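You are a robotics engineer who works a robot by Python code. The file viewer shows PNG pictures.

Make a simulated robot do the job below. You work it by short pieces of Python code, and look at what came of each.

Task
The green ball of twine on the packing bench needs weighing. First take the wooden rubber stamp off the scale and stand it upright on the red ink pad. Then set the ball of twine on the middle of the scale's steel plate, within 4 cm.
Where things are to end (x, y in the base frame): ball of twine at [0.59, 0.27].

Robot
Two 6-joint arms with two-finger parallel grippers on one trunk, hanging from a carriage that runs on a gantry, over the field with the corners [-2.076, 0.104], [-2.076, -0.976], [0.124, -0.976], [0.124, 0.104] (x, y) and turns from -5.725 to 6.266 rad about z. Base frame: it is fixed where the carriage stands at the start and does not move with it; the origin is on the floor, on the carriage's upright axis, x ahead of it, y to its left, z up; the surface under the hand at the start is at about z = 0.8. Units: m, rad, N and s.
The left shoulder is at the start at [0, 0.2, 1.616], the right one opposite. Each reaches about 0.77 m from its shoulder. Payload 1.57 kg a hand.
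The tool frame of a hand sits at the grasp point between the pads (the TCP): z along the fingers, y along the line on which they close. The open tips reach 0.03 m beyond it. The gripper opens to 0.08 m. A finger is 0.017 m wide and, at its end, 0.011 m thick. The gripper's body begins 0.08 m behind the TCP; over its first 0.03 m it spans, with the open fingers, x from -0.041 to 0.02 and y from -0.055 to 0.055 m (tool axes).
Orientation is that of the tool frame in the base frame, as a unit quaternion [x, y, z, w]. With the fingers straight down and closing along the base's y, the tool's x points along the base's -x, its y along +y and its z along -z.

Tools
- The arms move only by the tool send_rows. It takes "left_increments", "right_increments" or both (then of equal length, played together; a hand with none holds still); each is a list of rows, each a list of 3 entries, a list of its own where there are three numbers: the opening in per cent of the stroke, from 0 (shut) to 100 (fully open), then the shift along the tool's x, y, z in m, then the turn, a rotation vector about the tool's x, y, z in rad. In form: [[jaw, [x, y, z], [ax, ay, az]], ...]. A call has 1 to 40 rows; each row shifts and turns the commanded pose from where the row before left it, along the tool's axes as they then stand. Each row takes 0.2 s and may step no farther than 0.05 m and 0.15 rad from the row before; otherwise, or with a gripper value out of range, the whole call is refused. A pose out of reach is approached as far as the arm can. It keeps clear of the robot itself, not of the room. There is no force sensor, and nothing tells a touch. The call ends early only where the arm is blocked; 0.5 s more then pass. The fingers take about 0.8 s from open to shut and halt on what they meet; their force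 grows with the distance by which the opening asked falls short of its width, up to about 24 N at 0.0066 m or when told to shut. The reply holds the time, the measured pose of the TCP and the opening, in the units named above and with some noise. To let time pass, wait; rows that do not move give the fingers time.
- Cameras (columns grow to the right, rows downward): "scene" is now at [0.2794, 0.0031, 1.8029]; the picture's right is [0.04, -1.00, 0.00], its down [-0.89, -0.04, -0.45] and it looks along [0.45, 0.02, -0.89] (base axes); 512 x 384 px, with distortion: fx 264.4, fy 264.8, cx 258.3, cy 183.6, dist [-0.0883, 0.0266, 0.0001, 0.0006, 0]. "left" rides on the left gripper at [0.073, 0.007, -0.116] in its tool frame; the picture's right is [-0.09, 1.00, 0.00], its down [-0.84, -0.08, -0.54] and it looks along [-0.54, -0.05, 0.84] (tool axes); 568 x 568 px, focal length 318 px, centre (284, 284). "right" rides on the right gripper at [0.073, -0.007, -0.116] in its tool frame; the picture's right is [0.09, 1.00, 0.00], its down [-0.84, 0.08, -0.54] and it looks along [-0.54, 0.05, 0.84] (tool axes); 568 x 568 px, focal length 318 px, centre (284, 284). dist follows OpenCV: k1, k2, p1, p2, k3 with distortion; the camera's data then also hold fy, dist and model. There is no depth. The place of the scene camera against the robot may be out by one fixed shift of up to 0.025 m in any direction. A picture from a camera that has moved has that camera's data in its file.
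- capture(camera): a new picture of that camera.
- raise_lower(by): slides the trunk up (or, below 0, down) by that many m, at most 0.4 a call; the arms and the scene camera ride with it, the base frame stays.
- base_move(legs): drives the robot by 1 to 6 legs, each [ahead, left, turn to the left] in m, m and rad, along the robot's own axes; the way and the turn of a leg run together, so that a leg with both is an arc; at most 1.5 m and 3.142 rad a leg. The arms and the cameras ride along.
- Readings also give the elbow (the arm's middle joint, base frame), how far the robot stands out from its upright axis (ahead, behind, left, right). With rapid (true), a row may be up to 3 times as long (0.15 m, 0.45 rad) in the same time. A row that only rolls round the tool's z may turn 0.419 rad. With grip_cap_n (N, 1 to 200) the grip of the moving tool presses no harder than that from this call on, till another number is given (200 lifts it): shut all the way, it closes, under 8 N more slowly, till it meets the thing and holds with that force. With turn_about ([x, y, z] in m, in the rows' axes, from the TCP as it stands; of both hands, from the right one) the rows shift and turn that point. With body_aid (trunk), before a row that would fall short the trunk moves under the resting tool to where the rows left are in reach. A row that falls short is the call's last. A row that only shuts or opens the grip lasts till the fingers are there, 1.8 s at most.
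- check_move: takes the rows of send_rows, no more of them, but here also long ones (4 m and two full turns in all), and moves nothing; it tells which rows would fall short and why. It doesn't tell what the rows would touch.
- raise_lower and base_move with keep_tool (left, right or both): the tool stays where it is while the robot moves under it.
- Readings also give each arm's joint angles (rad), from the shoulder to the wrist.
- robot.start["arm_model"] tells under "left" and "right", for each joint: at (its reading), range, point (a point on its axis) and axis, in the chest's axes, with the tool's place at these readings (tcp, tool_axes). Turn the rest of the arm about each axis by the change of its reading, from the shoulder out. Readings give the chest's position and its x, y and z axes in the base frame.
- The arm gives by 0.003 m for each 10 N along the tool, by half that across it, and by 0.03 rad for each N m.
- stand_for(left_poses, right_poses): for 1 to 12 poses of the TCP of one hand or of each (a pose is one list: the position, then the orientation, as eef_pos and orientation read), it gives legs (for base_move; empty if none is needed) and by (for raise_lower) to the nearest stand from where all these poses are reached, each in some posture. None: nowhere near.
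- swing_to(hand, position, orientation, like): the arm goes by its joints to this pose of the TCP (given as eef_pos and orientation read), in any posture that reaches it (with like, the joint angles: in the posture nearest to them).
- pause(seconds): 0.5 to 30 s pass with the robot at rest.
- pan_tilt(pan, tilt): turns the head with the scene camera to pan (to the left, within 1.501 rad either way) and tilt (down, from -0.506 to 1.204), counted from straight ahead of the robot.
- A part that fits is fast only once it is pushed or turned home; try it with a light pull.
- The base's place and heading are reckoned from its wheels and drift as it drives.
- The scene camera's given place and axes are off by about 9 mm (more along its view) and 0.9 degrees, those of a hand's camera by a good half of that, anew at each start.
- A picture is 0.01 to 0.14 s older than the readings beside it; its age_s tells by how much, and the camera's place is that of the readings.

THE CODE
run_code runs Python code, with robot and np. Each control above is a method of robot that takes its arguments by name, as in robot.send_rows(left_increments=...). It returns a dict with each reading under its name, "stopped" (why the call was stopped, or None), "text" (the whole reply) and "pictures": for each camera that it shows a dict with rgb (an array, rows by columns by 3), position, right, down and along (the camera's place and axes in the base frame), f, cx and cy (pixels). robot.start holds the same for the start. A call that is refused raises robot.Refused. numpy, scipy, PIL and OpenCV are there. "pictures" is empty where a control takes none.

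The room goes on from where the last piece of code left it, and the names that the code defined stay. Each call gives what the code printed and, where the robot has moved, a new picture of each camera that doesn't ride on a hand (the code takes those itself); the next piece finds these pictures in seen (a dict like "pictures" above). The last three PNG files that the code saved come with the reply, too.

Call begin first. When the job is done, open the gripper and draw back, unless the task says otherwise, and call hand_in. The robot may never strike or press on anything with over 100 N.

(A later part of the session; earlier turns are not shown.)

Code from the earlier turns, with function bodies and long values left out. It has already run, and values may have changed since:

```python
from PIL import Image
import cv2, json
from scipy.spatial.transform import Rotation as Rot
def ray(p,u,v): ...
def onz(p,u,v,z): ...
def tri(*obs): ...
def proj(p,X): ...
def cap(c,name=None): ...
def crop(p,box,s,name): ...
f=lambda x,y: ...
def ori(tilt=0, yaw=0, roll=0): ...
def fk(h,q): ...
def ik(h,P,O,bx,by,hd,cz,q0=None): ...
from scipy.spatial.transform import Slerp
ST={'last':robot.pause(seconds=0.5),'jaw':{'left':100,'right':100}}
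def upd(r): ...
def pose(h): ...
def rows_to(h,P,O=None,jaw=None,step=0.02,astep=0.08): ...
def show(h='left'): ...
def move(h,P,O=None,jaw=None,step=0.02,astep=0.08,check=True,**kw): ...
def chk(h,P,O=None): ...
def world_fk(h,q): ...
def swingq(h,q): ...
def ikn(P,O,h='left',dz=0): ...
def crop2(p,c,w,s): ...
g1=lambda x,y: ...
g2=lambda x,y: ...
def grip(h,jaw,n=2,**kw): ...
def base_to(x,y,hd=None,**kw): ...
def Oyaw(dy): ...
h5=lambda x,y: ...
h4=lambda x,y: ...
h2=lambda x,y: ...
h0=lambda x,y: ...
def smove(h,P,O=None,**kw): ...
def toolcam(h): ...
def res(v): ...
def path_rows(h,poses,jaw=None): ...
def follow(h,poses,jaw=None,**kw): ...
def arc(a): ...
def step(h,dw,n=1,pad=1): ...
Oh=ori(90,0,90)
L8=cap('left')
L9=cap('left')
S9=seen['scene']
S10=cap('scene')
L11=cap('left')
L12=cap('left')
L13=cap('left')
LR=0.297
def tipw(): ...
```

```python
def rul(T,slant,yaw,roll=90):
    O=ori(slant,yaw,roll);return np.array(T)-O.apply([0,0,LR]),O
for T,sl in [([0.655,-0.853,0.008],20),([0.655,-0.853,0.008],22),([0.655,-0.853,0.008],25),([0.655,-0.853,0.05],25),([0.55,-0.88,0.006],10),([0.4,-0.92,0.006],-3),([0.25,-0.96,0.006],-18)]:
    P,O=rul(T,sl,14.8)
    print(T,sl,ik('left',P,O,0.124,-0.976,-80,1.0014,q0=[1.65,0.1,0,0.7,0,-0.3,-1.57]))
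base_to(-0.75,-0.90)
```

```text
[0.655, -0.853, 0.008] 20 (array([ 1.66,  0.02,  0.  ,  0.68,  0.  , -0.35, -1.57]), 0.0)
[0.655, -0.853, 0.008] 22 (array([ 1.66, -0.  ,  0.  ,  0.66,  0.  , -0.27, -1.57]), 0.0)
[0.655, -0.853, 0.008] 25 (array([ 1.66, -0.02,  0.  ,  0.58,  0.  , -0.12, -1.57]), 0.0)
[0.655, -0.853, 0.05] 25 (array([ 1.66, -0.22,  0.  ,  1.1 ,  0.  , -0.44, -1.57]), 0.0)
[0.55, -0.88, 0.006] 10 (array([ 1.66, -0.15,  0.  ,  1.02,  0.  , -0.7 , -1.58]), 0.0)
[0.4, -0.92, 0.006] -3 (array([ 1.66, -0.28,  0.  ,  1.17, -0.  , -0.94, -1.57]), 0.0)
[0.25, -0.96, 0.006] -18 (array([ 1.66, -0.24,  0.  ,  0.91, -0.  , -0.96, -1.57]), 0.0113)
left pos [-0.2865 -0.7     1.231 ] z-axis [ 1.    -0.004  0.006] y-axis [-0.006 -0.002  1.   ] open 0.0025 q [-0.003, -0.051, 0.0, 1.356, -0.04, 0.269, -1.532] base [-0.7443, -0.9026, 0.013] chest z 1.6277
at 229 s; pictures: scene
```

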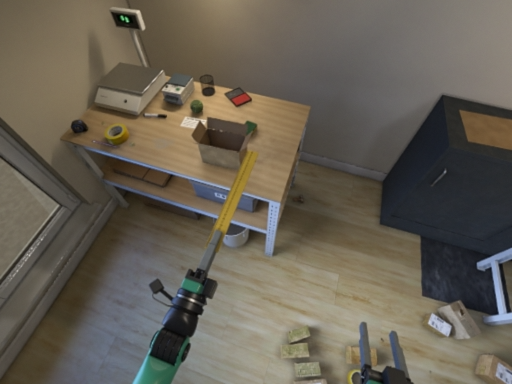

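```python
swingq('left',[0.8,-0.1,0,1.1,0,-0.1,-1.57])
swingq('left',[1.66,-0.15,0,0.97,0,-0.45,-1.57]);print(tipw())
base_to(-0.75,-0.97,-80);print(tipw())
upd(robot.pan_tilt(pan=1.45,tilt=1.0))
L14=cap('left','l14.png')
print(ST['last']['text'])
```

```text
to [-0.5   -0.442  1.028]
left pos [-0.5013 -0.441   1.0278] z-axis [ 0.539  0.569 -0.621] y-axis [0.423 0.454 0.784] open 0.0025 q [0.798, -0.101, 0.0, 1.1, -0.03, -0.099, -1.534] base [-0.7448, -0.9026, 0.013] chest z 1.6277
to [-0.77  -0.485  0.929]
left pos [-0.7709 -0.4857  0.9279] z-axis [-0.038  0.358 -0.933] y-axis [-0.093  0.928  0.36 ] open 0.0025 q [1.663, -0.15, 0.0, 0.967, -0.002, -0.449, -1.574] base [-0.7448, -0.9026, 0.013] chest z 1.6277
[-0.78205598 -0.37927911  0.6508456 ]
left pos [-0.3455 -0.8692  0.9288] z-axis [ 0.349  0.097 -0.932] y-axis [0.896 0.257 0.362] open 0.0025 q [1.674, -0.15, 0.0, 0.965, 0.021, -0.447, -1.6] base [-0.7514, -0.9694, -1.385] chest z 1.6271
[-0.24199174 -0.84052198  0.6519018 ]
clock: 240.0
left_eef_pos: [-0.3455, -0.8695, 0.9288]
left_orientation: [0.592, 0.785, 0.146, 0.112]
left_opening: 0.0025
left_joint angles: [1.674, -0.15, 0.0, 0.965, 0.019, -0.447, -1.6]
left_elbow: [-0.5654, -0.9326, 1.3243]
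right_eef_pos: [-0.8777, -1.3688, 1.2182]
right_orientation: [0.56, 0.677, -0.305, 0.367]
right_opening: 0.0522
right_joint angles: [-0.002, -0.297, 0.0, 2.061, -0.005, -0.766, 0.002]
right_elbow: [-0.9573, -0.9529, 1.3249]
trunk travel left (down, up): [-0.628, 0.008]
robot x, y, heading: [-0.7514, -0.9697, -1.385]
stands out: [0.399, 0.113, 0.439, 0.263]
chest position: [-0.7498, -0.9686, 1.6271]
chest axes: [[0.187, -0.9824, 0.0], [0.9824, 0.187, 0.0], [0.0, 0.0, 1.0]]
head pan, tilt: [1.45, 1.0]
at 240 s; pictures: scene, l14.png
```

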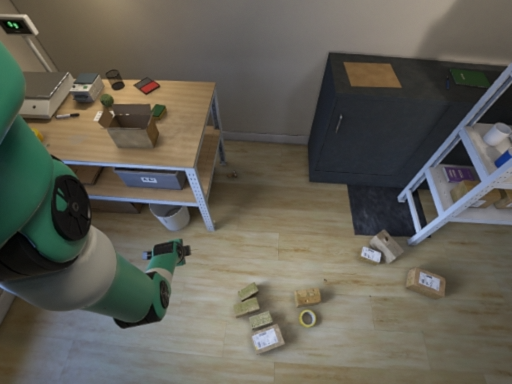

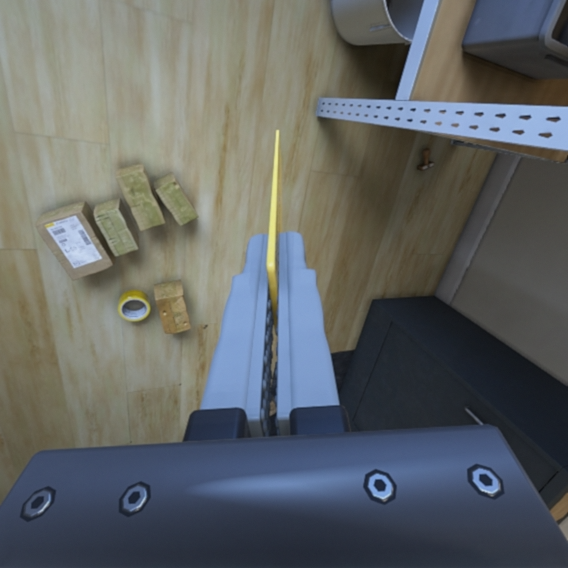

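```python
S11=seen['scene']
print(onz(S11,216,82,0.8),onz(S11,194,166,0.8),'stamp',onz(S11,235,174,0.015),onz(L14,426,159,0.015),'foot',onz(L14,319,108,0),onz(S11,211,230,0))
p,o=pose('left')
r=upd(robot.send_rows(left_increments=[[0,[0,0,0],[0,0,-np.pi/20]]]*2));show()
```

```text
[ 0.76692576 -0.79900063  0.8       ] [ 0.11396195 -0.79624695  0.8       ] stamp [ 0.6192706  -0.87908177  0.015     ] [ 0.61683843 -0.85006011  0.015     ] foot [ 0.12388145 -0.75709311  0.        ] [ 0.11635389 -0.75675985  0.        ]
left pos [-0.3454 -0.8695  0.9285] z-axis [ 0.346  0.094 -0.933] y-axis [0.769 0.542 0.34 ] open 0.0025 q [1.672, -0.148, 0.0, 0.963, 0.017, -0.447, -1.281] base [-0.7514, -0.9697, -1.385] chest z 1.6271
at 241 s; pictures: scene
```

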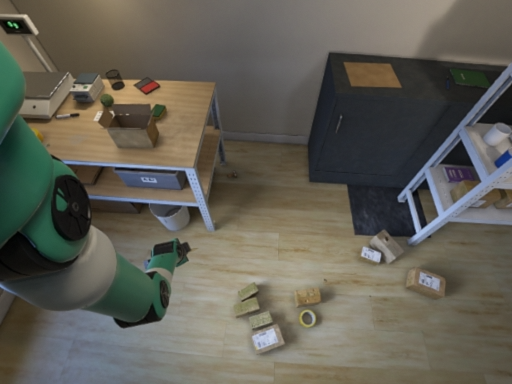

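```python
r=upd(robot.send_rows(left_increments=[[0,[0,0,0],[0,0,-np.pi/20]]]*18));show()
def jpath(h,q1,n=None):
    q0=np.array(ST['last'][h+'_joint angles'],float);q1=np.array(q1,float)
    n=n or int(min(40,max(3,np.ceil(np.abs(q1-q0).max()/0.05))))
    p0,o0=pose(h);pf,of=world_fk(h,q0);out=[]
    for i in range(1,n+1):
        t=i/n;s=t*t*(3-2*t);p,o=world_fk(h,q0+(q1-q0)*s)
        out.append((p+(p0-pf)*(1-s),o))
    return out
follow('left',jpath('left',[1.38,-0.15,0,0.97,0,-0.45,1.57]));print(tipw())
base_to(0.12,-0.972);print(tipw())
upd(robot.pan_tilt(pan=1.5,tilt=1.2))
L15=cap('left','l15.png')
```

```text
left pos [-0.3459 -0.869   0.9291] z-axis [ 0.348  0.095 -0.933] y-axis [-0.897 -0.255 -0.36 ] open 0.0025 q [1.681, -0.152, 0.0, 0.97, 0.03, -0.45, 1.524] base [-0.7514, -0.9697, -1.385] chest z 1.6271
left pos [-0.3337 -0.9314  0.9266] z-axis [ 0.363 -0.001 -0.932] y-axis [-0.932 -0.    -0.363] open 0.0025 q [1.374, -0.14, 0.0, 0.944, -0.003, -0.433, 1.581] base [-0.7514, -0.9697, -1.385] chest z 1.6271
[-0.22596333 -0.93181278  0.64982999]
left pos [ 0.5376 -0.9327  0.927 ] z-axis [ 0.363 -0.001 -0.932] y-axis [-0.932 -0.    -0.363] open 0.0025 q [1.374, -0.14, 0.0, 0.944, -0.003, -0.433, 1.583] base [0.1188, -0.9681, -1.375] chest z 1.6287
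[ 0.64533667 -0.93311278  0.65022999]
at 253 s; pictures: scene, l15.png
```

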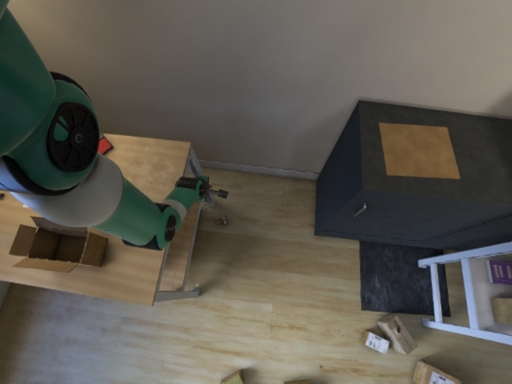

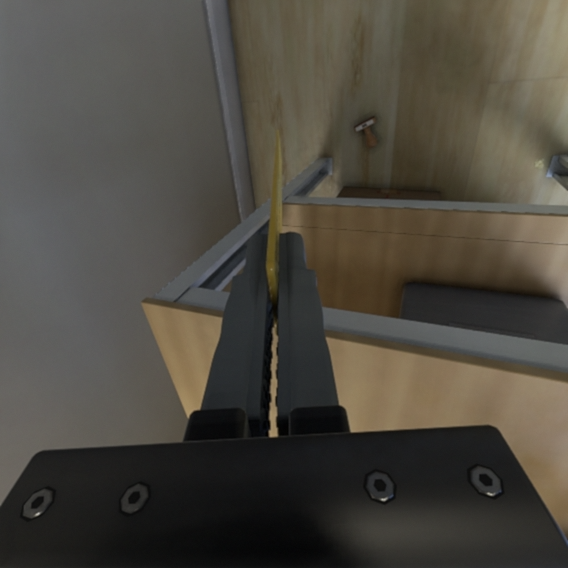

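```python
print('bench corner',onz(L15,142,301,0.8),'stamp',onz(L15,365,124,0.028),onz(L15,372,142,0.015))
upd(robot.raise_lower(by=-0.3));show();L16=cap('left')
upd(robot.raise_lower(by=-0.25));show();print(tipw());L17=cap('left')
Image.fromarray(np.hstack([L16['rgb'],L17['rgb']])).save('l17.png')
```

```text
bench corner [ 0.79787348 -0.78549949  0.8       ] stamp [ 0.65040546 -0.87883323  0.028     ] [ 0.6304098  -0.82902275  0.015     ]
left pos [ 0.5362 -0.9329  0.6267] z-axis [ 0.363 -0.001 -0.932] y-axis [-0.932 -0.    -0.363] open 0.0025 q [1.374, -0.141, 0.0, 0.949, -0.003, -0.436, 1.581] base [0.1183, -0.9681, -1.375] chest z 1.329
left pos [ 0.5359 -0.9315  0.3773] z-axis [ 0.363 -0.001 -0.932] y-axis [-0.932 -0.    -0.363] open 0.0025 q [1.374, -0.131, 0.0, 0.922, -0.003, -0.419, 1.583] base [0.1183, -0.9681, -1.375] chest z 1.0805
[ 0.64363667 -0.93191278  0.10052999]
at 261 s; pictures: scene, l17.png
```

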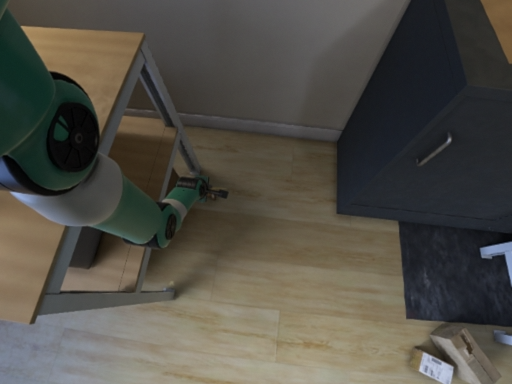

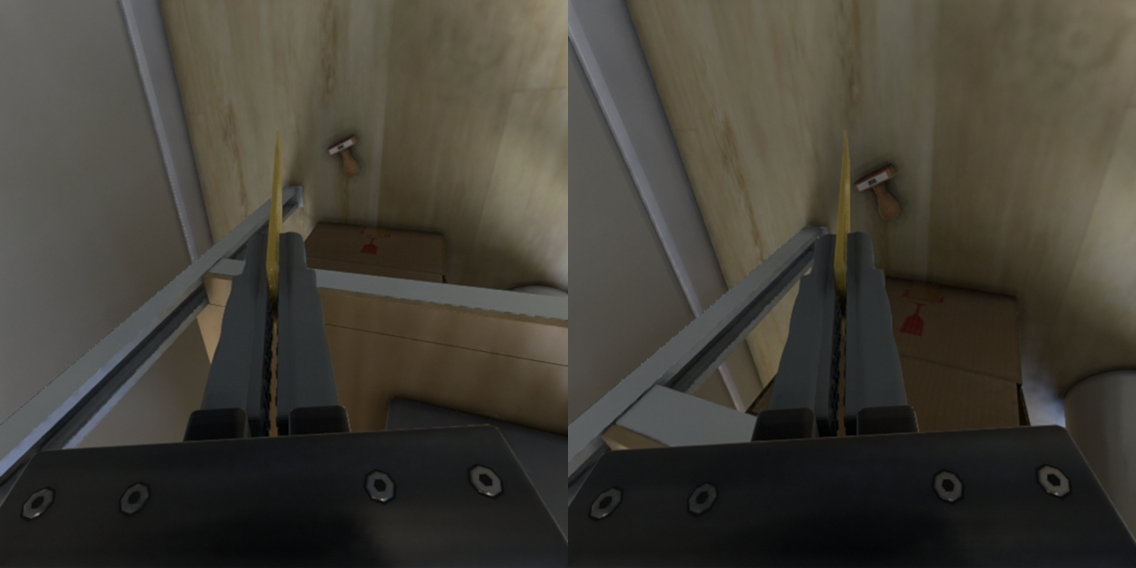

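```python
_cap=cap
def fixl(q):
    q=dict(q);q['cx']=279.0;q['cy']=278.7;return q
def cap(c,name=None):
    q=_cap(c,name)
    return fixl(q) if c=='left' else q
def brighten(a,g=0.7): return (255*(a/255.0)**g).astype(np.uint8)
L17=fixl(L17);L16=fixl(L16)
Image.fromarray(brighten(crop2(L17,(305,185),50,8))).save('z.png')
print(onz(L17,307,179,0.029),onz(L17,321,207,0.0155),'|',onz(L16,342,146,0.029),onz(L16,351,167,0.0155))
print(tri((L17,307,179),(L16,342,146)),tri((L17,321,207),(L16,351,167)))
```

```text
box (255, 135, 355, 235) scale 8
[ 0.63408683 -0.87077662  0.029     ] [ 0.61742182 -0.82320962  0.0155    ] | [ 0.63424883 -0.86744011  0.029     ] [ 0.61676159 -0.82139232  0.0155    ]
(array([ 0.6383, -0.8653,  0.0134]), [0.0012, 0.0012]) (array([ 0.6186, -0.8202,  0.0088]), [0.0008, 0.0008])
at 261 s; pictures: z.png
```

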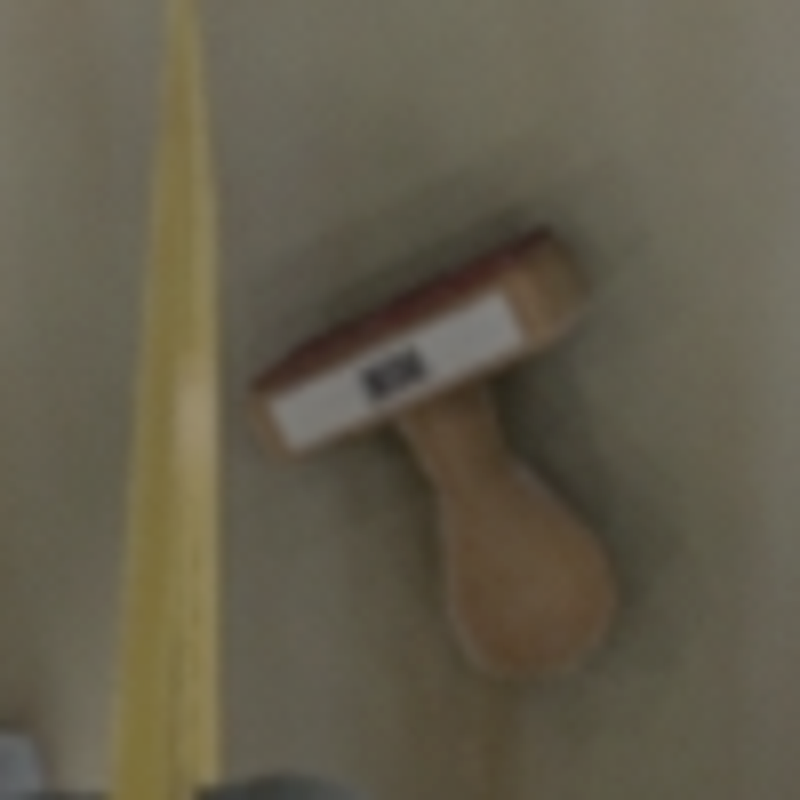

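```python
def rl(T,slant,yaw): return rul(T,slant,yaw,-90)
print(pose('left')[1].apply([0,1,0]),rl([0,0,0],20,0)[1].apply([0,1,0]))
P,O=rl([0.664,-0.824,0.088],21,19)
print(ik('left',P,O,0.1183,-0.9681,-78.8,1.0805,q0=ST['last']['left_joint angles']))
smove('left',P,O,step=0.012,astep=0.04);print(tipw())
L18=cap('left')
upd(robot.raise_lower(by=-0.05));show();print(tipw())
L19=cap('left')
Image.fromarray(brighten(np.hstack([L18['rgb'],L19['rgb']]))).save('l19.png')
Image.fromarray(brighten(crop2(L19,(285,150),70,6))).save('z.png')
```

```text
[-9.31886561e-01 -2.60971032e-04 -3.62749735e-01] [-9.39692621e-01  1.14491749e-16 -3.42020143e-01]
(array([ 1.63,  0.09,  0.  ,  0.56, -0.1 , -0.29,  1.74]), 0.0)
left pos [ 0.5635 -0.8603  0.3656] z-axis [ 0.335  0.121 -0.934] y-axis [-0.884 -0.304 -0.356] open 0.0025 q [1.634, 0.066, 0.0, 0.62, -0.108, -0.325, 1.747] base [0.1183, -0.9681, -1.375] chest z 1.0789
[ 0.66299873 -0.82435786  0.08808033]
left pos [ 0.5646 -0.8586  0.3131] z-axis [ 0.339  0.113 -0.934] y-axis [-0.883 -0.305 -0.357] open 0.0025 q [1.646, 0.079, 0.0, 0.593, -0.073, -0.309, 1.709] base [0.1183, -0.9681, -1.375] chest z 1.0292
[ 0.66529805 -0.82497344  0.03572272]
box (215, 80, 355, 220) scale 6
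at 265 s; pictures: scene, l19.png, z.png
```

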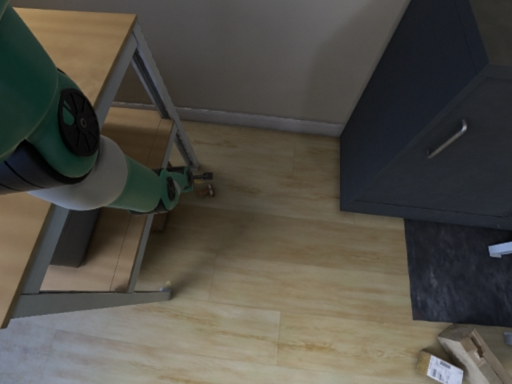

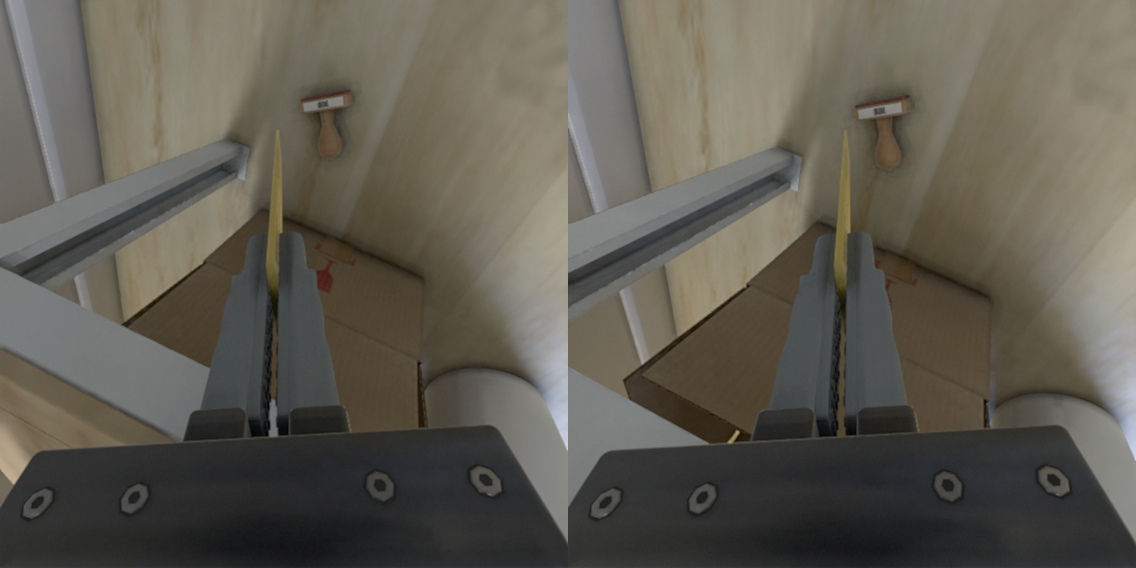

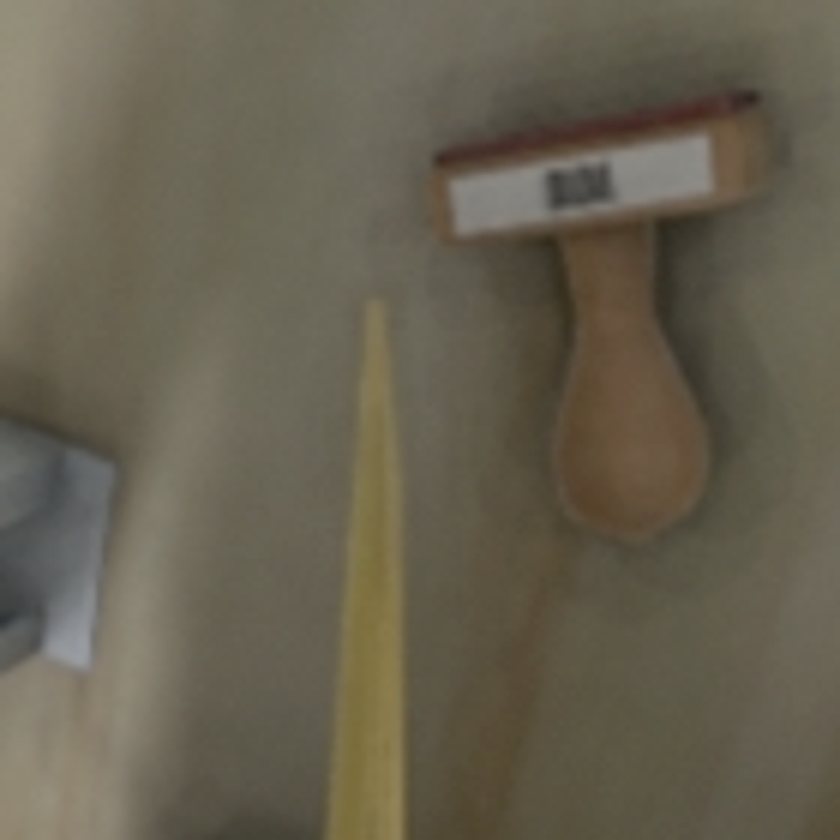

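```python
upd(robot.raise_lower(by=-0.025));show();print(tipw())
L20=cap('left')
def stroke(T1,sl1,yaw1,n=20,h='left'):
    p,o=pose(h);T0=tipw();O1=ori(sl1,yaw1,-90);sl=Slerp([0,1],Rot.concatenate([o,O1]));out=[]
    for i in range(1,n+1):
        t=i/n;s=t*t*(3-2*t);O=sl(s);T=T0+(np.array(T1)-T0)*s
        out.append((T-O.apply([0,0,LR]),O))
    r=follow(h,out);print('tip',tipw().round(4));return r
stroke([0.60,-0.846,0.010],15,19,14)
L21=cap('left')
Image.fromarray(brighten(np.hstack([crop2(L20,(285,150),70,4),crop2(L21,(285,150),70,4)]))).save('z.png')
```

```text
left pos [ 0.5634 -0.8601  0.2903] z-axis [ 0.339  0.113 -0.934] y-axis [-0.883 -0.305 -0.357] open 0.0025 q [1.644, 0.068, 0.0, 0.618, -0.072, -0.323, 1.705] base [0.1183, -0.9681, -1.375] chest z 1.0041
[ 0.66409805 -0.82647344  0.01292272]
left pos [ 0.5272 -0.8703  0.2983] z-axis [ 0.244  0.089 -0.966] y-axis [-0.913 -0.315 -0.26 ] open 0.0025 q [1.641, -0.07, 0.0, 0.888, -0.042, -0.557, 1.679] base [0.1183, -0.9681, -1.375] chest z 1.0041
tip [ 0.5996 -0.8438  0.0115]
box (215, 80, 355, 220) scale 4
box (215, 80, 355, 220) scale 4
at 269 s; pictures: scene, z.png
```

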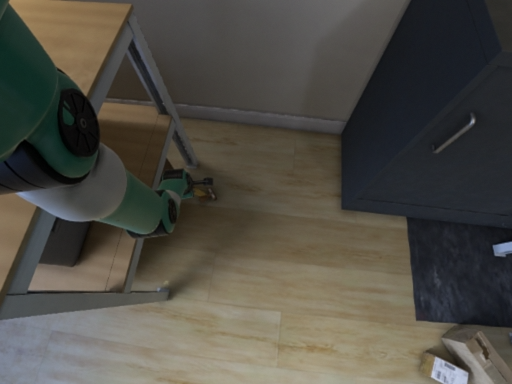

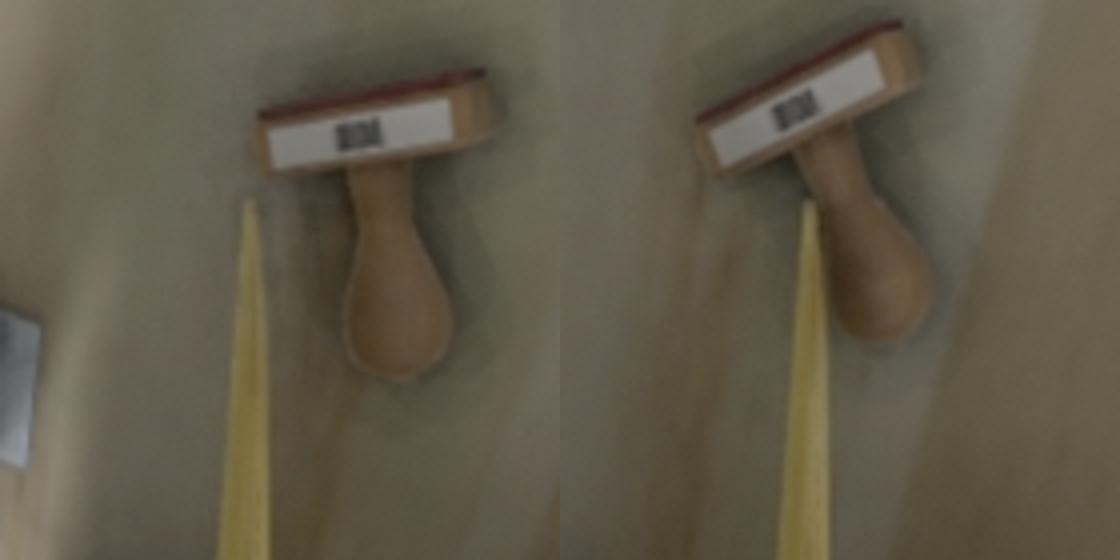

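```python
from scipy.ndimage import map_coordinates,gaussian_filter
from scipy.optimize import minimize
def projN(p,X):
    d=np.asarray(X)-p['position'];z=d@p['along'];x=d@p['right']/z;y=d@p['down']/z
    if p.get('dist') is not None:
        k1,k2,p1,p2,k3=p['dist'];r2=x*x+y*y;s=1+k1*r2+k2*r2*r2;x,y=x*s,y*s
    return np.stack([p['cx']+p['f']*x,p['cy']+p.get('fy',p['f'])*y],-1)
# stamp frame: a along the handle, b across, origin under the label's centre
ang=np.linspace(0,2*np.pi,16,endpoint=False)
M_label=np.array([[a,b,0.029] for a in (-0.003,0.003) for b in (-0.022,-0.017,-0.012,0.012,0.017,0.022)])
M_lout=np.array([[a,b,0.029] for a in (-0.009,0.009) for b in (-0.02,-0.014,0.014,0.02)]+[[0,-0.03,0.029],[0,0.03,0.029]])
M_wood=np.array([[0.051+r*np.cos(t),r*np.sin(t),0.0155] for r in (0.006,0.012) for t in ang]+[[a,b,0.0155] for a in (0.02,0.027,0.034) for b in (-0.004,0,0.004)])
M_out=np.array([[0.051+0.02*np.cos(t),0.02*np.sin(t),0.0155] for t in np.linspace(-2.2,2.2,12)]+[[a,b,0.0155] for a in (0.02,0.028) for b in (-0.014,0.014)])
def s2w(s,M,z0=0):
    c,n=np.cos(s[2]),np.sin(s[2]);return np.c_[s[0]+c*M[:,0]-n*M[:,1],s[1]+n*M[:,0]+c*M[:,1],M[:,2]+z0]
def track(q,s0,rad=0.03,dth=0.8,z0=0):
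    im=q['rgb'].astype(float)+3;red=gaussian_filter((im[...,0]-im[...,1])/(im[...,0]+im[...,1]),1);blu=gaussian_filter(im[...,2]/im.sum(-1),0.7)
    def sm(m,X):
        uv=projN(q,X);return map_coordinates(m,[uv[:,1],uv[:,0]],order=1,mode='nearest').mean()
    def cost(s): return -(sm(red,s2w(s,M_wood,z0))-sm(red,s2w(s,M_out,z0))+sm(blu,s2w(s,M_label,z0))-sm(blu,s2w(s,M_lout,z0)))
    best=sorted(((cost((s0[0]+dx,s0[1]+dy,s0[2]+t)),(s0[0]+dx,s0[1]+dy,s0[2]+t)) for dx in np.arange(-rad,rad+1e-6,0.005) for dy in np.arange(-rad,rad+1e-6,0.005) for t in np.arange(-dth,dth+1e-6,0.16)))[:4]
    rs=[minimize(cost,b[1],method='Nelder-Mead',options=dict(initial_simplex=np.array(b[1])+np.array([[0,0,0],[0.003,0,0],[0,0.003,0],[0,0,0.08]]),xatol=2e-4,fatol=1e-5)) for b in best]
    r=min(rs,key=lambda r:r.fun);return r.x,-r.fun
def overlay(q,s,w=70,k=4,z0=0):
    c=projN(q,s2w(s,np.array([[0.025,0,0.015]]),z0))[0];u,v=int(c[0]),int(c[1])
    im=brighten(np.array(Image.fromarray(q['rgb']).crop((u-w,v-w,u+w,v+w)).resize((2*w*k,2*w*k),Image.BICUBIC))).copy()
    for X in projN(q,s2w(s,np.array([[0,-0.025,0.029],[0,0.025,0.029],[0.051,0,0.0155]]),z0)):
        cv2.circle(im,(int((X[0]-u+w+0.5)*k),int((X[1]-v+w+0.5)*k)),3,(0,0,255),-1)
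    return im
def rel(s):
    T=tipw();c,n=np.cos(s[2]),np.sin(s[2]);d=T[:2]-s[:2];y=pose('left')[1].apply([0,1,0])
    return dict(a=round(c*d[0]+n*d[1],4),b=round(-n*d[0]+c*d[1],4),z=round(T[2],4),th=round(np.degrees(s[2]),1),xy=np.round(s[:2],4))
sA,sc=track(L20,[0.639,-0.867,np.radians(116)]);print(sA,sc)
sB,sc=track(L21,[0.615,-0.875,np.radians(130)]);print(sB,sc,rel(sB))
Image.fromarray(np.hstack([overlay(L20,sA),overlay(L21,sB)])).save('z.png')
```

```text
[ 0.63907444 -0.87024704  1.99057941] 0.16410254903316368
[ 0.61168767 -0.8844743   2.22383605] 0.1709655702341342 {'a': np.float64(0.0396), 'b': np.float64(-0.0152), 'z': np.float64(0.0115), 'th': np.float64(127.4), 'xy': array([ 0.6117, -0.8845])}
at 269 s; pictures: z.png
```

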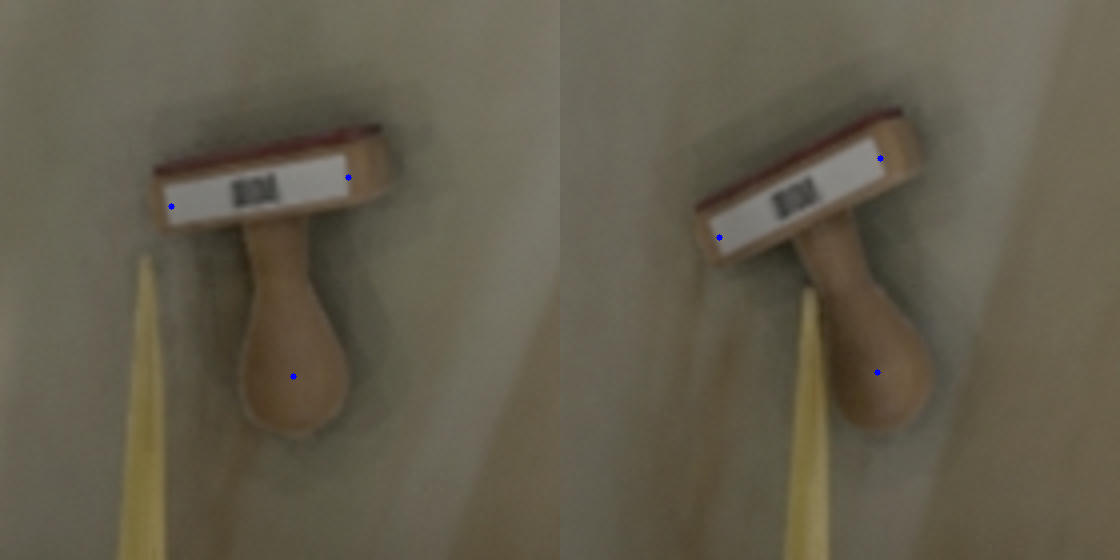

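```python
SS=sB.copy()
def stamp_pt(s,a,b,z=0.010): return s2w(s,np.array([[a,b,z]]))[0]
def look(guess=None,rad=0.03):
    global SS
    q=cap('left');s,sc=track(q,SS if guess is None else guess,rad);SS=s;print('stamp',rel(s),round(sc,3));return overlay(q,s,70,3)
stroke(stamp_pt(SS,0.028,-0.017),15,19,5)
ims=[look()]
for T,sl in [([0.54,-0.878,0.010],9),([0.46,-0.905,0.010],2)]:
    d=np.array(T)-tipw()
    stroke(T,sl,17,14);ims.append(look(SS+[d[0],d[1],0]))
Image.fromarray(np.hstack(ims)).save('z.png')
```

```text
left pos [ 0.5348 -0.878   0.2946] z-axis [ 0.244  0.089 -0.966] y-axis [-0.913 -0.315 -0.26 ] open 0.0025 q [1.585, -0.04, 0.0, 0.843, -0.072, -0.543, 1.758] base [0.1183, -0.9681, -1.375] chest z 1.0041
tip [ 0.6072 -0.8515  0.0078]
stamp {'a': np.float64(0.0305), 'b': np.float64(-0.0165), 'z': np.float64(0.0078), 'th': np.float64(128.2), 'xy': array([ 0.6132, -0.8856])} 0.179
left pos [ 0.4968 -0.8913  0.3029] z-axis [ 0.152  0.044 -0.987] y-axis [-0.944 -0.29  -0.158] open 0.0025 q [1.587, -0.154, 0.0, 1.049, -0.017, -0.738, 1.676] base [0.1183, -0.9681, -1.375] chest z 1.0041
tip [ 0.5418 -0.8782  0.0096]
stamp {'a': np.float64(0.0399), 'b': np.float64(-0.0162), 'z': np.float64(0.0096), 'th': np.float64(128.0), 'xy': array([ 0.5536, -0.9196])} 0.152
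left pos [ 0.4485 -0.9059  0.3074] z-axis [ 0.038  0.004 -0.999] y-axis [-0.955 -0.294 -0.038] open 0.0025 q [1.569, -0.243, 0.0, 1.162, 0.002, -0.883, 1.682] base [0.1183, -0.9681, -1.375] chest z 1.0041
tip [ 0.4598 -0.9046  0.0106]
stamp {'a': np.float64(0.0487), 'b': np.float64(-0.0307), 'z': np.float64(0.0106), 'th': np.float64(176.5), 'xy': array([ 0.5066, -0.9383])} 0.178
at 277 s; pictures: scene, z.png
```

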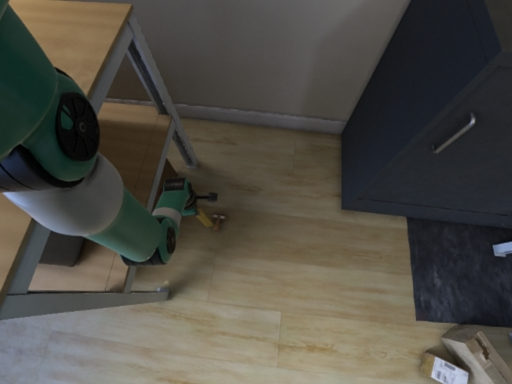

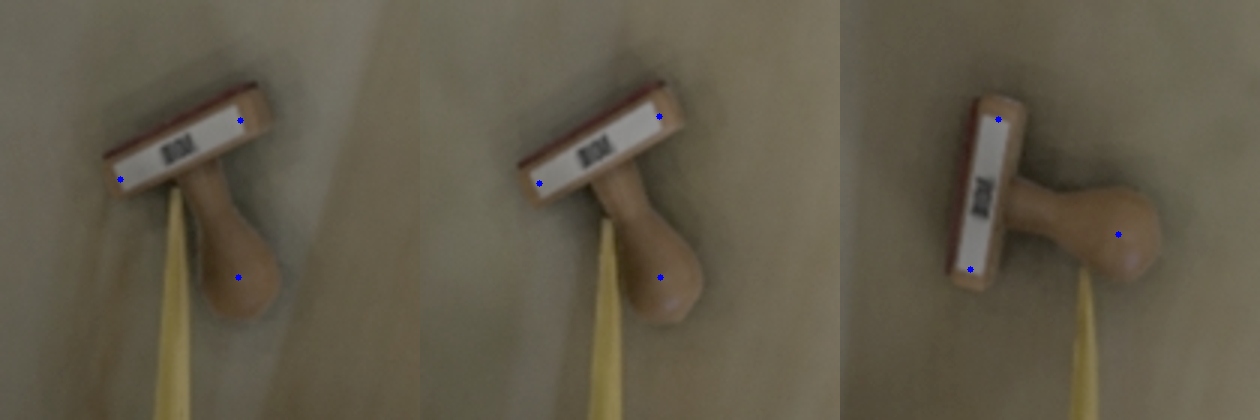

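```python
T=tipw()
stroke(T+[0,0.012,0],2,15,3)
upd(robot.raise_lower(by=0.05));show();print(tipw())
yaw=np.degrees(SS[2])-180
stroke(stamp_pt(SS,-0.032,0,0.06),9,yaw,14)
upd(robot.raise_lower(by=-0.028))
ims=[look()]
stroke(stamp_pt(SS,-0.032,0,0.010),9,yaw,6)
ims.append(look())
def push(d,sl,dirdeg=None,n=10,boff=0):
    th=SS[2] if dirdeg is None else np.radians(dirdeg)
    u=np.array([np.cos(th),np.sin(th),0]);T=stamp_pt(SS,-0.014,boff,0.009)+d*u
    stroke(T,sl,np.degrees(th)-180,n);return look(SS+[d*u[0],d*u[1],0],0.02)
ims.append(push(0.05,4))
Image.fromarray(np.hstack(ims)).save('z.png')
```

```text
left pos [ 0.4505 -0.8963  0.3081] z-axis [ 0.03   0.01  -0.999] y-axis [-0.966 -0.258 -0.032] open 0.0025 q [1.623, -0.23, 0.0, 1.155, -0.005, -0.894, 1.593] base [0.1183, -0.9681, -1.375] chest z 1.0041
tip [ 0.4594 -0.8934  0.0112]
left pos [ 0.4511 -0.8971  0.3563] z-axis [ 0.03   0.012 -0.999] y-axis [-0.966 -0.258 -0.032] open 0.0025 q [1.623, -0.229, 0.0, 1.154, -0.007, -0.894, 1.593] base [0.1183, -0.9681, -1.375] chest z 1.0521
[ 0.45993287 -0.89339934  0.05945444]
left pos [ 0.4916 -0.9361  0.3553] z-axis [ 0.149 -0.007 -0.989] y-axis [-0.987  0.062 -0.149] open 0.0025 q [1.354, -0.187, 0.0, 1.091, 0.005, -0.752, 1.532] base [0.1183, -0.9681, -1.375] chest z 1.0518
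tip [ 0.5359 -0.9383  0.0616]
stamp {'a': np.float64(-0.0304), 'b': np.float64(0.0015), 'z': np.float64(0.0344), 'th': np.float64(176.5), 'xy': array([ 0.506 , -0.9365])} 0.173
left pos [ 0.4927 -0.9347  0.3021] z-axis [ 0.159 -0.009 -0.987] y-axis [-0.985  0.06  -0.159] open 0.0025 q [1.36, -0.091, 0.0, 0.829, 0.007, -0.578, 1.525] base [0.1183, -0.9681, -1.375] chest z 1.0252
tip [ 0.54   -0.9374  0.0089]
stamp {'a': np.float64(-0.0321), 'b': np.float64(-0.005), 'z': np.float64(0.0089), 'th': np.float64(175.6), 'xy': array([ 0.5075, -0.9399])} 0.172
left pos [ 0.4503 -0.9358  0.3054] z-axis [ 0.071 -0.003 -0.997] y-axis [-0.994  0.079 -0.071] open 0.0025 q [1.344, -0.183, 0.0, 0.955, 0.0, -0.7, 1.531] base [0.1183, -0.9681, -1.375] chest z 1.0252
tip [ 0.4713 -0.9366  0.0091]
stamp {'a': np.float64(-0.0139), 'b': np.float64(-0.0003), 'z': np.float64(0.0091), 'th': np.float64(175.1), 'xy': array([ 0.4574, -0.9358])} 0.203
at 287 s; pictures: scene, z.png
```

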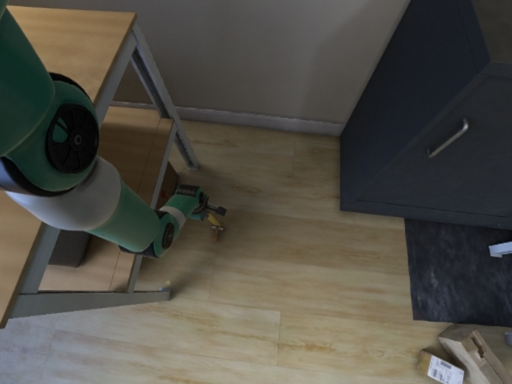

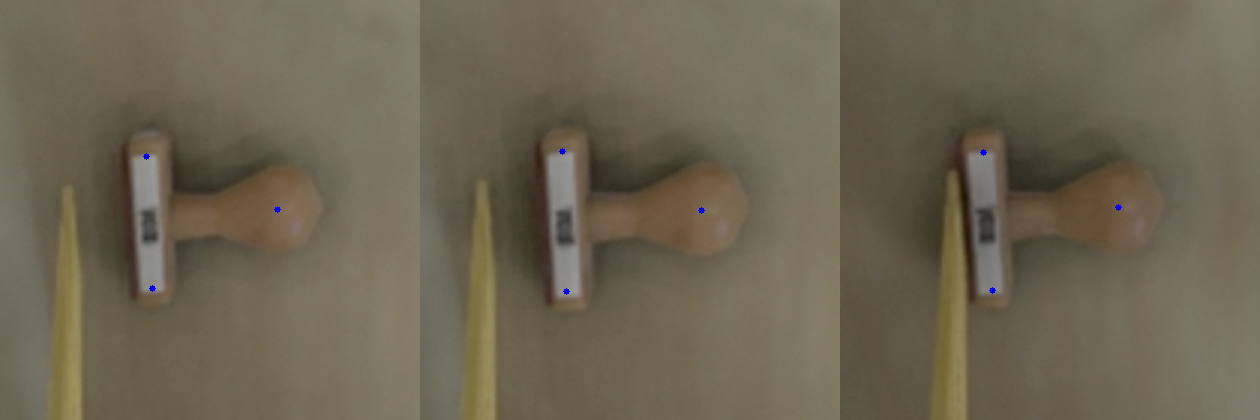

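```python
ims=[push(0.08,-4,175,12),push(0.08,-11,174,12)]
Image.fromarray(np.hstack(ims)).save('z.png')
def reset_arm(slant=8,r=0.15,dz=0.0):
    # back the tip off the stamp, stand the ruler at slant, and bring the shoulder to r ahead of the wrist
    th=SS[2];u=np.array([np.cos(th),np.sin(th),0])
    T=stamp_pt(SS,-0.032,0,0.02);yaw=np.degrees(th)-180
    p,o=pose('left');sl0=np.degrees(np.arcsin(-o.apply([0,0,1])@u))
    stroke(T,sl0,yaw,3)
    Tn=T+u*0.522*np.sin(np.radians(slant))+u*r
    bx,by,h=ST['last']['robot x, y, heading']
    sh=np.array([bx-0.2*np.sin(h),by+0.2*np.cos(h)])
    return T,yaw,Tn[:2]-sh
print(reset_arm())
```

```text
left pos [ 0.4121 -0.9319  0.3067] z-axis [-0.066  0.004 -0.998] y-axis [-0.994  0.085  0.066] open 0.0025 q [1.361, -0.206, 0.0, 0.976, -0.003, -0.838, 1.511] base [0.1183, -0.9681, -1.375] chest z 1.0252
tip [ 0.3924 -0.9306  0.0104]
stamp {'a': np.float64(-0.0088), 'b': np.float64(-0.0003), 'z': np.float64(0.0104), 'th': np.float64(175.0), 'xy': array([ 0.3836, -0.9301])} 0.205
left pos [ 0.3738 -0.9289  0.2989] z-axis [-0.191  0.016 -0.981] y-axis [-0.976  0.103  0.191] open 0.0025 q [1.363, -0.192, 0.0, 0.888, -0.017, -0.888, 1.496] base [0.1183, -0.9681, -1.375] chest z 1.0252
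tip [ 0.3171 -0.9242  0.0074]
stamp {'a': np.float64(-0.0046), 'b': np.float64(-0.0022), 'z': np.float64(0.0074), 'th': np.float64(173.7), 'xy': array([ 0.3123, -0.9259])} 0.196
left hand would fall short: row 3 (row 3: joint 5 at its end (1 is at the shoulder); short by 0.007 m and 0.0 rad; another posture of the arm reaches the last pose; with body_aid the robot looks for a place from which the rows are in reach)
Traceback (most recent call last):
  File "code58", line 14, in <module>
    print(reset_arm())
          ~~~~~~~~~^^
  File "code58", line 9, in reset_arm
    stroke(T,sl0,yaw,3)
    ~~~~~~^^^^^^^^^^^^^
  File "code54", line 9, in stroke
    r=follow(h,out);print('tip',tipw().round(4));return r
  File "code33", line 11, in follow
    print(r['text'][:500]);raise RuntimeError('not in reach')
                           ^^^^^^^^^^^^^^^^^^^^^^^^^^^^^^^^^^
RuntimeError: not in reach
at 293 s; pictures: scene, z.png
```

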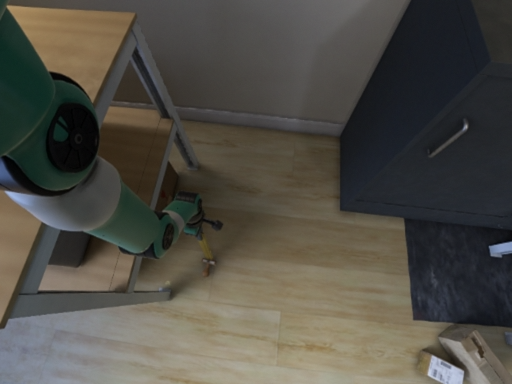

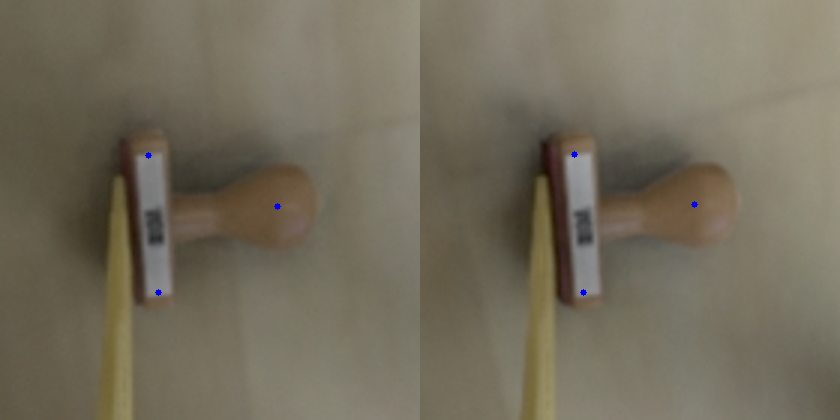

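```python
q=cap('left');p,o=pose('left');show()
print([projN(q,p+o.apply([x,0,LR])).round(1) for x in (0.0165,-0.0165)])
Image.fromarray(brighten(np.hstack([crop2(L13,(280,220),110,3),crop2(q,(280,220),110,3)]))).save('z.png')
print(q['position'],o.inv().apply(q['position']-p),o.inv().apply(q['right']),o.inv().apply(q['along']))
```

```text
left pos [ 0.3738 -0.9289  0.2989] z-axis [-0.191  0.016 -0.981] y-axis [-0.976  0.103  0.191] open 0.0025 q [1.363, -0.192, 0.0, 0.888, -0.017, -0.888, 1.496] base [0.1183, -0.9681, -1.375] chest z 1.0252
[array([280.9, 130.5]), array([283.2, 159.4])]
box (170, 110, 390, 330) scale 3
box (170, 110, 390, 330) scale 3
[ 0.3842 -1.0035  0.4137] [ 0.0736127   0.00410781 -0.11583029] [-0.09286932  0.99560317  0.00242412] [-0.54022334 -0.05248652  0.83999838]
at 293 s; pictures: z.png
```

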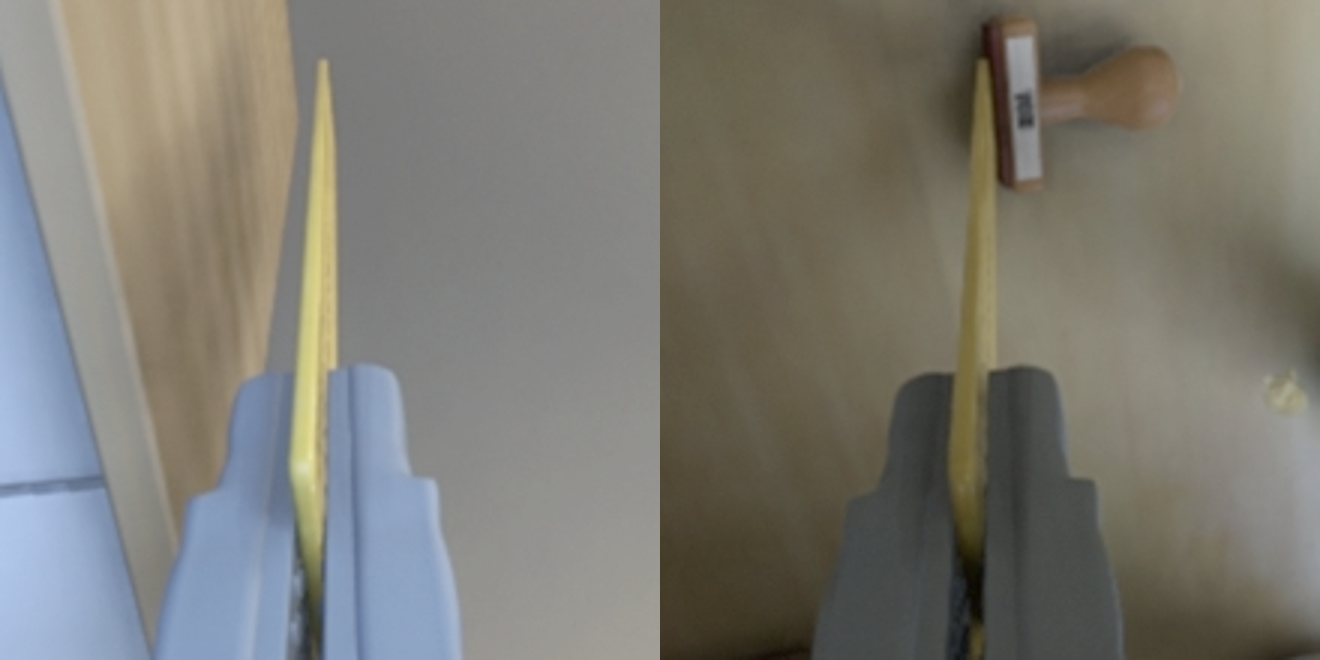

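```python
def refresh(): return upd(robot.pause(seconds=0.5))
def chest_to(z):
    d=z-ST['last']['chest position'][2]
    while abs(d)>0.4: upd(robot.raise_lower(by=float(np.sign(d)*0.35)));d=z-ST['last']['chest position'][2]
    if abs(d)>0.0015: upd(robot.raise_lower(by=float(d)))
def cycle_reset(q1deg=80):
    th=SS[2];u=np.array([np.cos(th),np.sin(th),0])
    chest_to(1.085)
    follow('left',jpath('left',[np.radians(q1deg),-0.1,0,0.85,0,-0.59,1.571],12))
    hd=np.degrees(th)-180-q1deg
    if abs(hd-np.degrees(ST['last']['robot x, y, heading'][2]))>1.5:
        upd(robot.base_move(legs=[[0,0,float(np.radians(hd)-ST['last']['robot x, y, heading'][2])]]))
    d=stamp_pt(SS,-0.034,0)-tipw();bx,by,h=ST['last']['robot x, y, heading']
    base_to(bx+d[0],by+d[1]);refresh()
    a=look(rad=0.04)
    stroke(stamp_pt(SS,-0.034,0,0.068),9,np.degrees(SS[2])-180,4)
    chest_to(1.026);refresh();b=look(rad=0.015)
    return [a,b]
ims=cycle_reset(80)
for sl,dd in [(3,173),(-4,171),(-10,168)]: ims.append(push(0.07,sl,dd,11))
Image.fromarray(np.hstack(ims[1:])).save('z.png')
print([onz(S11,u,v,0.0).round(2) for u,v in [(238,293),(257,284),(234,308),(258,298)]])
```

```text
left pos [ 0.4914 -0.9294  0.3611] z-axis [ 0.156  0.002 -0.988] y-axis [-0.988 -0.008 -0.156] open 0.0025 q [1.393, -0.096, 0.0, 0.841, 0.0, -0.59, 1.571] base [0.1192, -0.9672, -1.383] chest z 1.0835
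left pos [ 0.299  -0.9259  0.3605] z-axis [ 0.154 -0.017 -0.988] y-axis [-0.982  0.112 -0.155] open 0.0025 q [1.393, -0.096, 0.0, 0.841, 0.0, -0.59, 1.571] base [-0.0753, -0.9155, -1.514] chest z 1.0836
stamp {'a': np.float64(-0.0374), 'b': np.float64(0.0021), 'z': np.float64(0.067), 'th': np.float64(173.4), 'xy': array([ 0.3075, -0.9244])} 0.185
left pos [ 0.2935 -0.9235  0.3617] z-axis [ 0.154 -0.017 -0.988] y-axis [-0.982  0.112 -0.155] open 0.0025 q [1.412, -0.112, 0.0, 0.862, 0.007, -0.595, 1.548] base [-0.0756, -0.9154, -1.514] chest z 1.083
tip [ 0.3393 -0.9286  0.0683]
stamp {'a': np.float64(-0.0326), 'b': np.float64(0.0005), 'z': np.float64(0.0115), 'th': np.float64(173.2), 'xy': array([ 0.3082, -0.9234])} 0.188
left pos [ 0.2371 -0.9154  0.3058] z-axis [ 0.053 -0.009 -0.999] y-axis [-0.99   0.128 -0.054] open 0.0025 q [1.44, -0.23, 0.0, 0.988, 0.01, -0.703, 1.501] base [-0.0756, -0.9154, -1.514] chest z 1.026
tip [ 0.2529 -0.9181  0.0092]
stamp {'a': np.float64(-0.0112), 'b': np.float64(0.0019), 'z': np.float64(0.0092), 'th': np.float64(172.1), 'xy': array([ 0.242 , -0.9147])} 0.21
left pos [ 0.2073 -0.9088  0.3053] z-axis [-0.07   0.017 -0.997] y-axis [-0.986  0.153  0.071] open 0.0025 q [1.44, -0.234, 0.0, 0.988, -0.016, -0.826, 1.496] base [-0.0756, -0.9154, -1.514] chest z 1.026
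tip [ 0.1866 -0.9038  0.0091]
stamp {'a': np.float64(-0.0089), 'b': np.float64(-0.002), 'z': np.float64(0.0091), 'th': np.float64(170.2), 'xy': array([ 0.1775, -0.9043])} 0.199
left pos [ 0.1749 -0.9024  0.3017] z-axis [-0.171  0.033 -0.985] y-axis [-0.964  0.2    0.174] open 0.0025 q [1.457, -0.236, 0.0, 0.937, -0.03, -0.874, 1.436] base [-0.0756, -0.9154, -1.514] chest z 1.026
tip [ 0.1242 -0.8926  0.0092]
stamp {'a': np.float64(-0.0094), 'b': np.float64(-0.0048), 'z': np.float64(0.0092), 'th': np.float64(167.4), 'xy': array([ 0.114 , -0.8952])} 0.19
[array([-0.31, -1.  ,  0.  ]), array([-0.25, -1.12,  0.  ]), array([-0.41, -0.99,  0.  ]), array([-0.33, -1.14,  0.  ])]
at 312 s; pictures: scene, z.png
```

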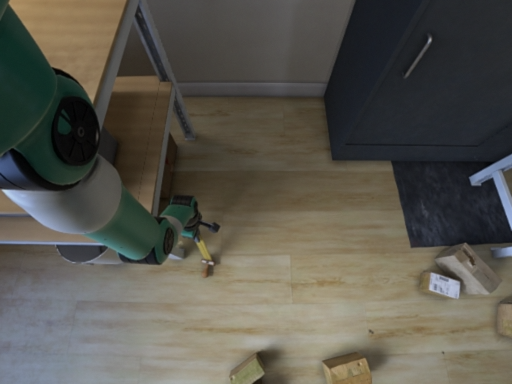

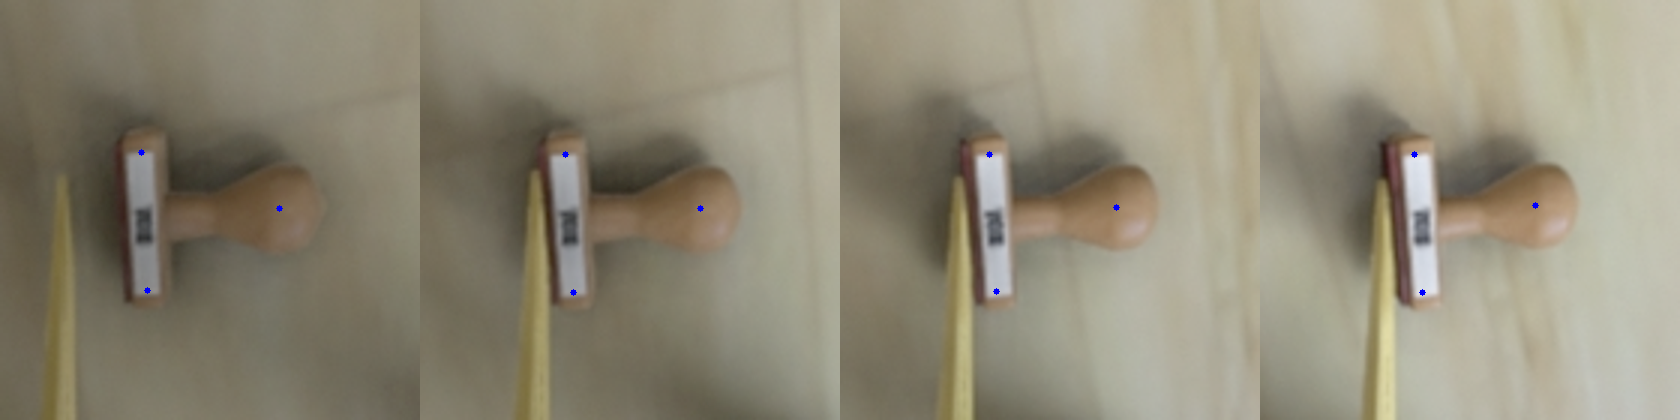

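```python
ims=cycle_reset(80)
for sl,dd in [(3,163),(-4,158),(-10,153)]: ims.append(push(0.07,sl,dd,11))
Image.fromarray(np.hstack(ims[1:])).save('z.png')
```

```text
left pos [ 0.2971 -0.9234  0.3626] z-axis [ 0.157 -0.023 -0.987] y-axis [-0.981  0.114 -0.158] open 0.0025 q [1.417, -0.096, 0.0, 0.84, 0.016, -0.585, 1.532] base [-0.0756, -0.9154, -1.514] chest z 1.0846
left pos [ 0.1031 -0.8928  0.3618] z-axis [ 0.15  -0.038 -0.988] y-axis [-0.964  0.214 -0.155] open 0.0025 q [1.415, -0.096, 0.0, 0.838, 0.016, -0.583, 1.532] base [-0.2664, -0.8543, -1.612] chest z 1.0857
stamp {'a': np.float64(-0.0372), 'b': np.float64(0.0026), 'z': np.float64(0.069), 'th': np.float64(167.6), 'xy': array([ 0.1122, -0.8934])} 0.179
left pos [ 0.1005 -0.8898  0.361 ] z-axis [ 0.15  -0.038 -0.988] y-axis [-0.964  0.214 -0.155] open 0.0025 q [1.428, -0.099, 0.0, 0.833, 0.019, -0.574, 1.52] base [-0.2668, -0.8542, -1.612] chest z 1.0858
tip [ 0.1452 -0.901   0.0676]
stamp {'a': np.float64(-0.0346), 'b': np.float64(0.0019), 'z': np.float64(0.0065), 'th': np.float64(167.3), 'xy': array([ 0.1127, -0.8924])} 0.185
left pos [ 0.0431 -0.871   0.306 ] z-axis [ 0.056 -0.011 -0.998] y-axis [-0.958  0.282 -0.056] open 0.0025 q [1.506, -0.243, 0.0, 1.009, 0.012, -0.707, 1.377] base [-0.2668, -0.8542, -1.612] chest z 1.0257
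tip [ 0.0596 -0.8742  0.0095]
stamp {'a': np.float64(-0.0102), 'b': np.float64(-0.0019), 'z': np.float64(0.0095), 'th': np.float64(163.2), 'xy': array([ 0.0493, -0.8731])} 0.198
left pos [ 0.0183 -0.8565  0.3056] z-axis [-0.067  0.025 -0.997] y-axis [-0.923  0.378  0.072] open 0.0025 q [1.545, -0.237, 0.0, 0.998, -0.026, -0.831, 1.265] base [-0.2668, -0.8542, -1.612] chest z 1.0257
tip [-0.0016 -0.8492  0.0094]
stamp {'a': np.float64(-0.0108), 'b': np.float64(-0.005), 'z': np.float64(0.0094), 'th': np.float64(157.8), 'xy': array([-0.0136, -0.8497])} 0.183
left pos [-0.0182 -0.8489  0.3031] z-axis [-0.151  0.078 -0.985] y-axis [-0.881  0.442  0.17 ] open 0.0025 q [1.506, -0.255, 0.0, 0.962, -0.082, -0.867, 1.264] base [-0.2668, -0.8542, -1.612] chest z 1.0257
tip [-0.063  -0.8258  0.0104]
stamp {'a': np.float64(-0.0094), 'b': np.float64(-0.0026), 'z': np.float64(0.0104), 'th': np.float64(152.4), 'xy': array([-0.0726, -0.8237])} 0.188
at 331 s; pictures: scene, z.png
```

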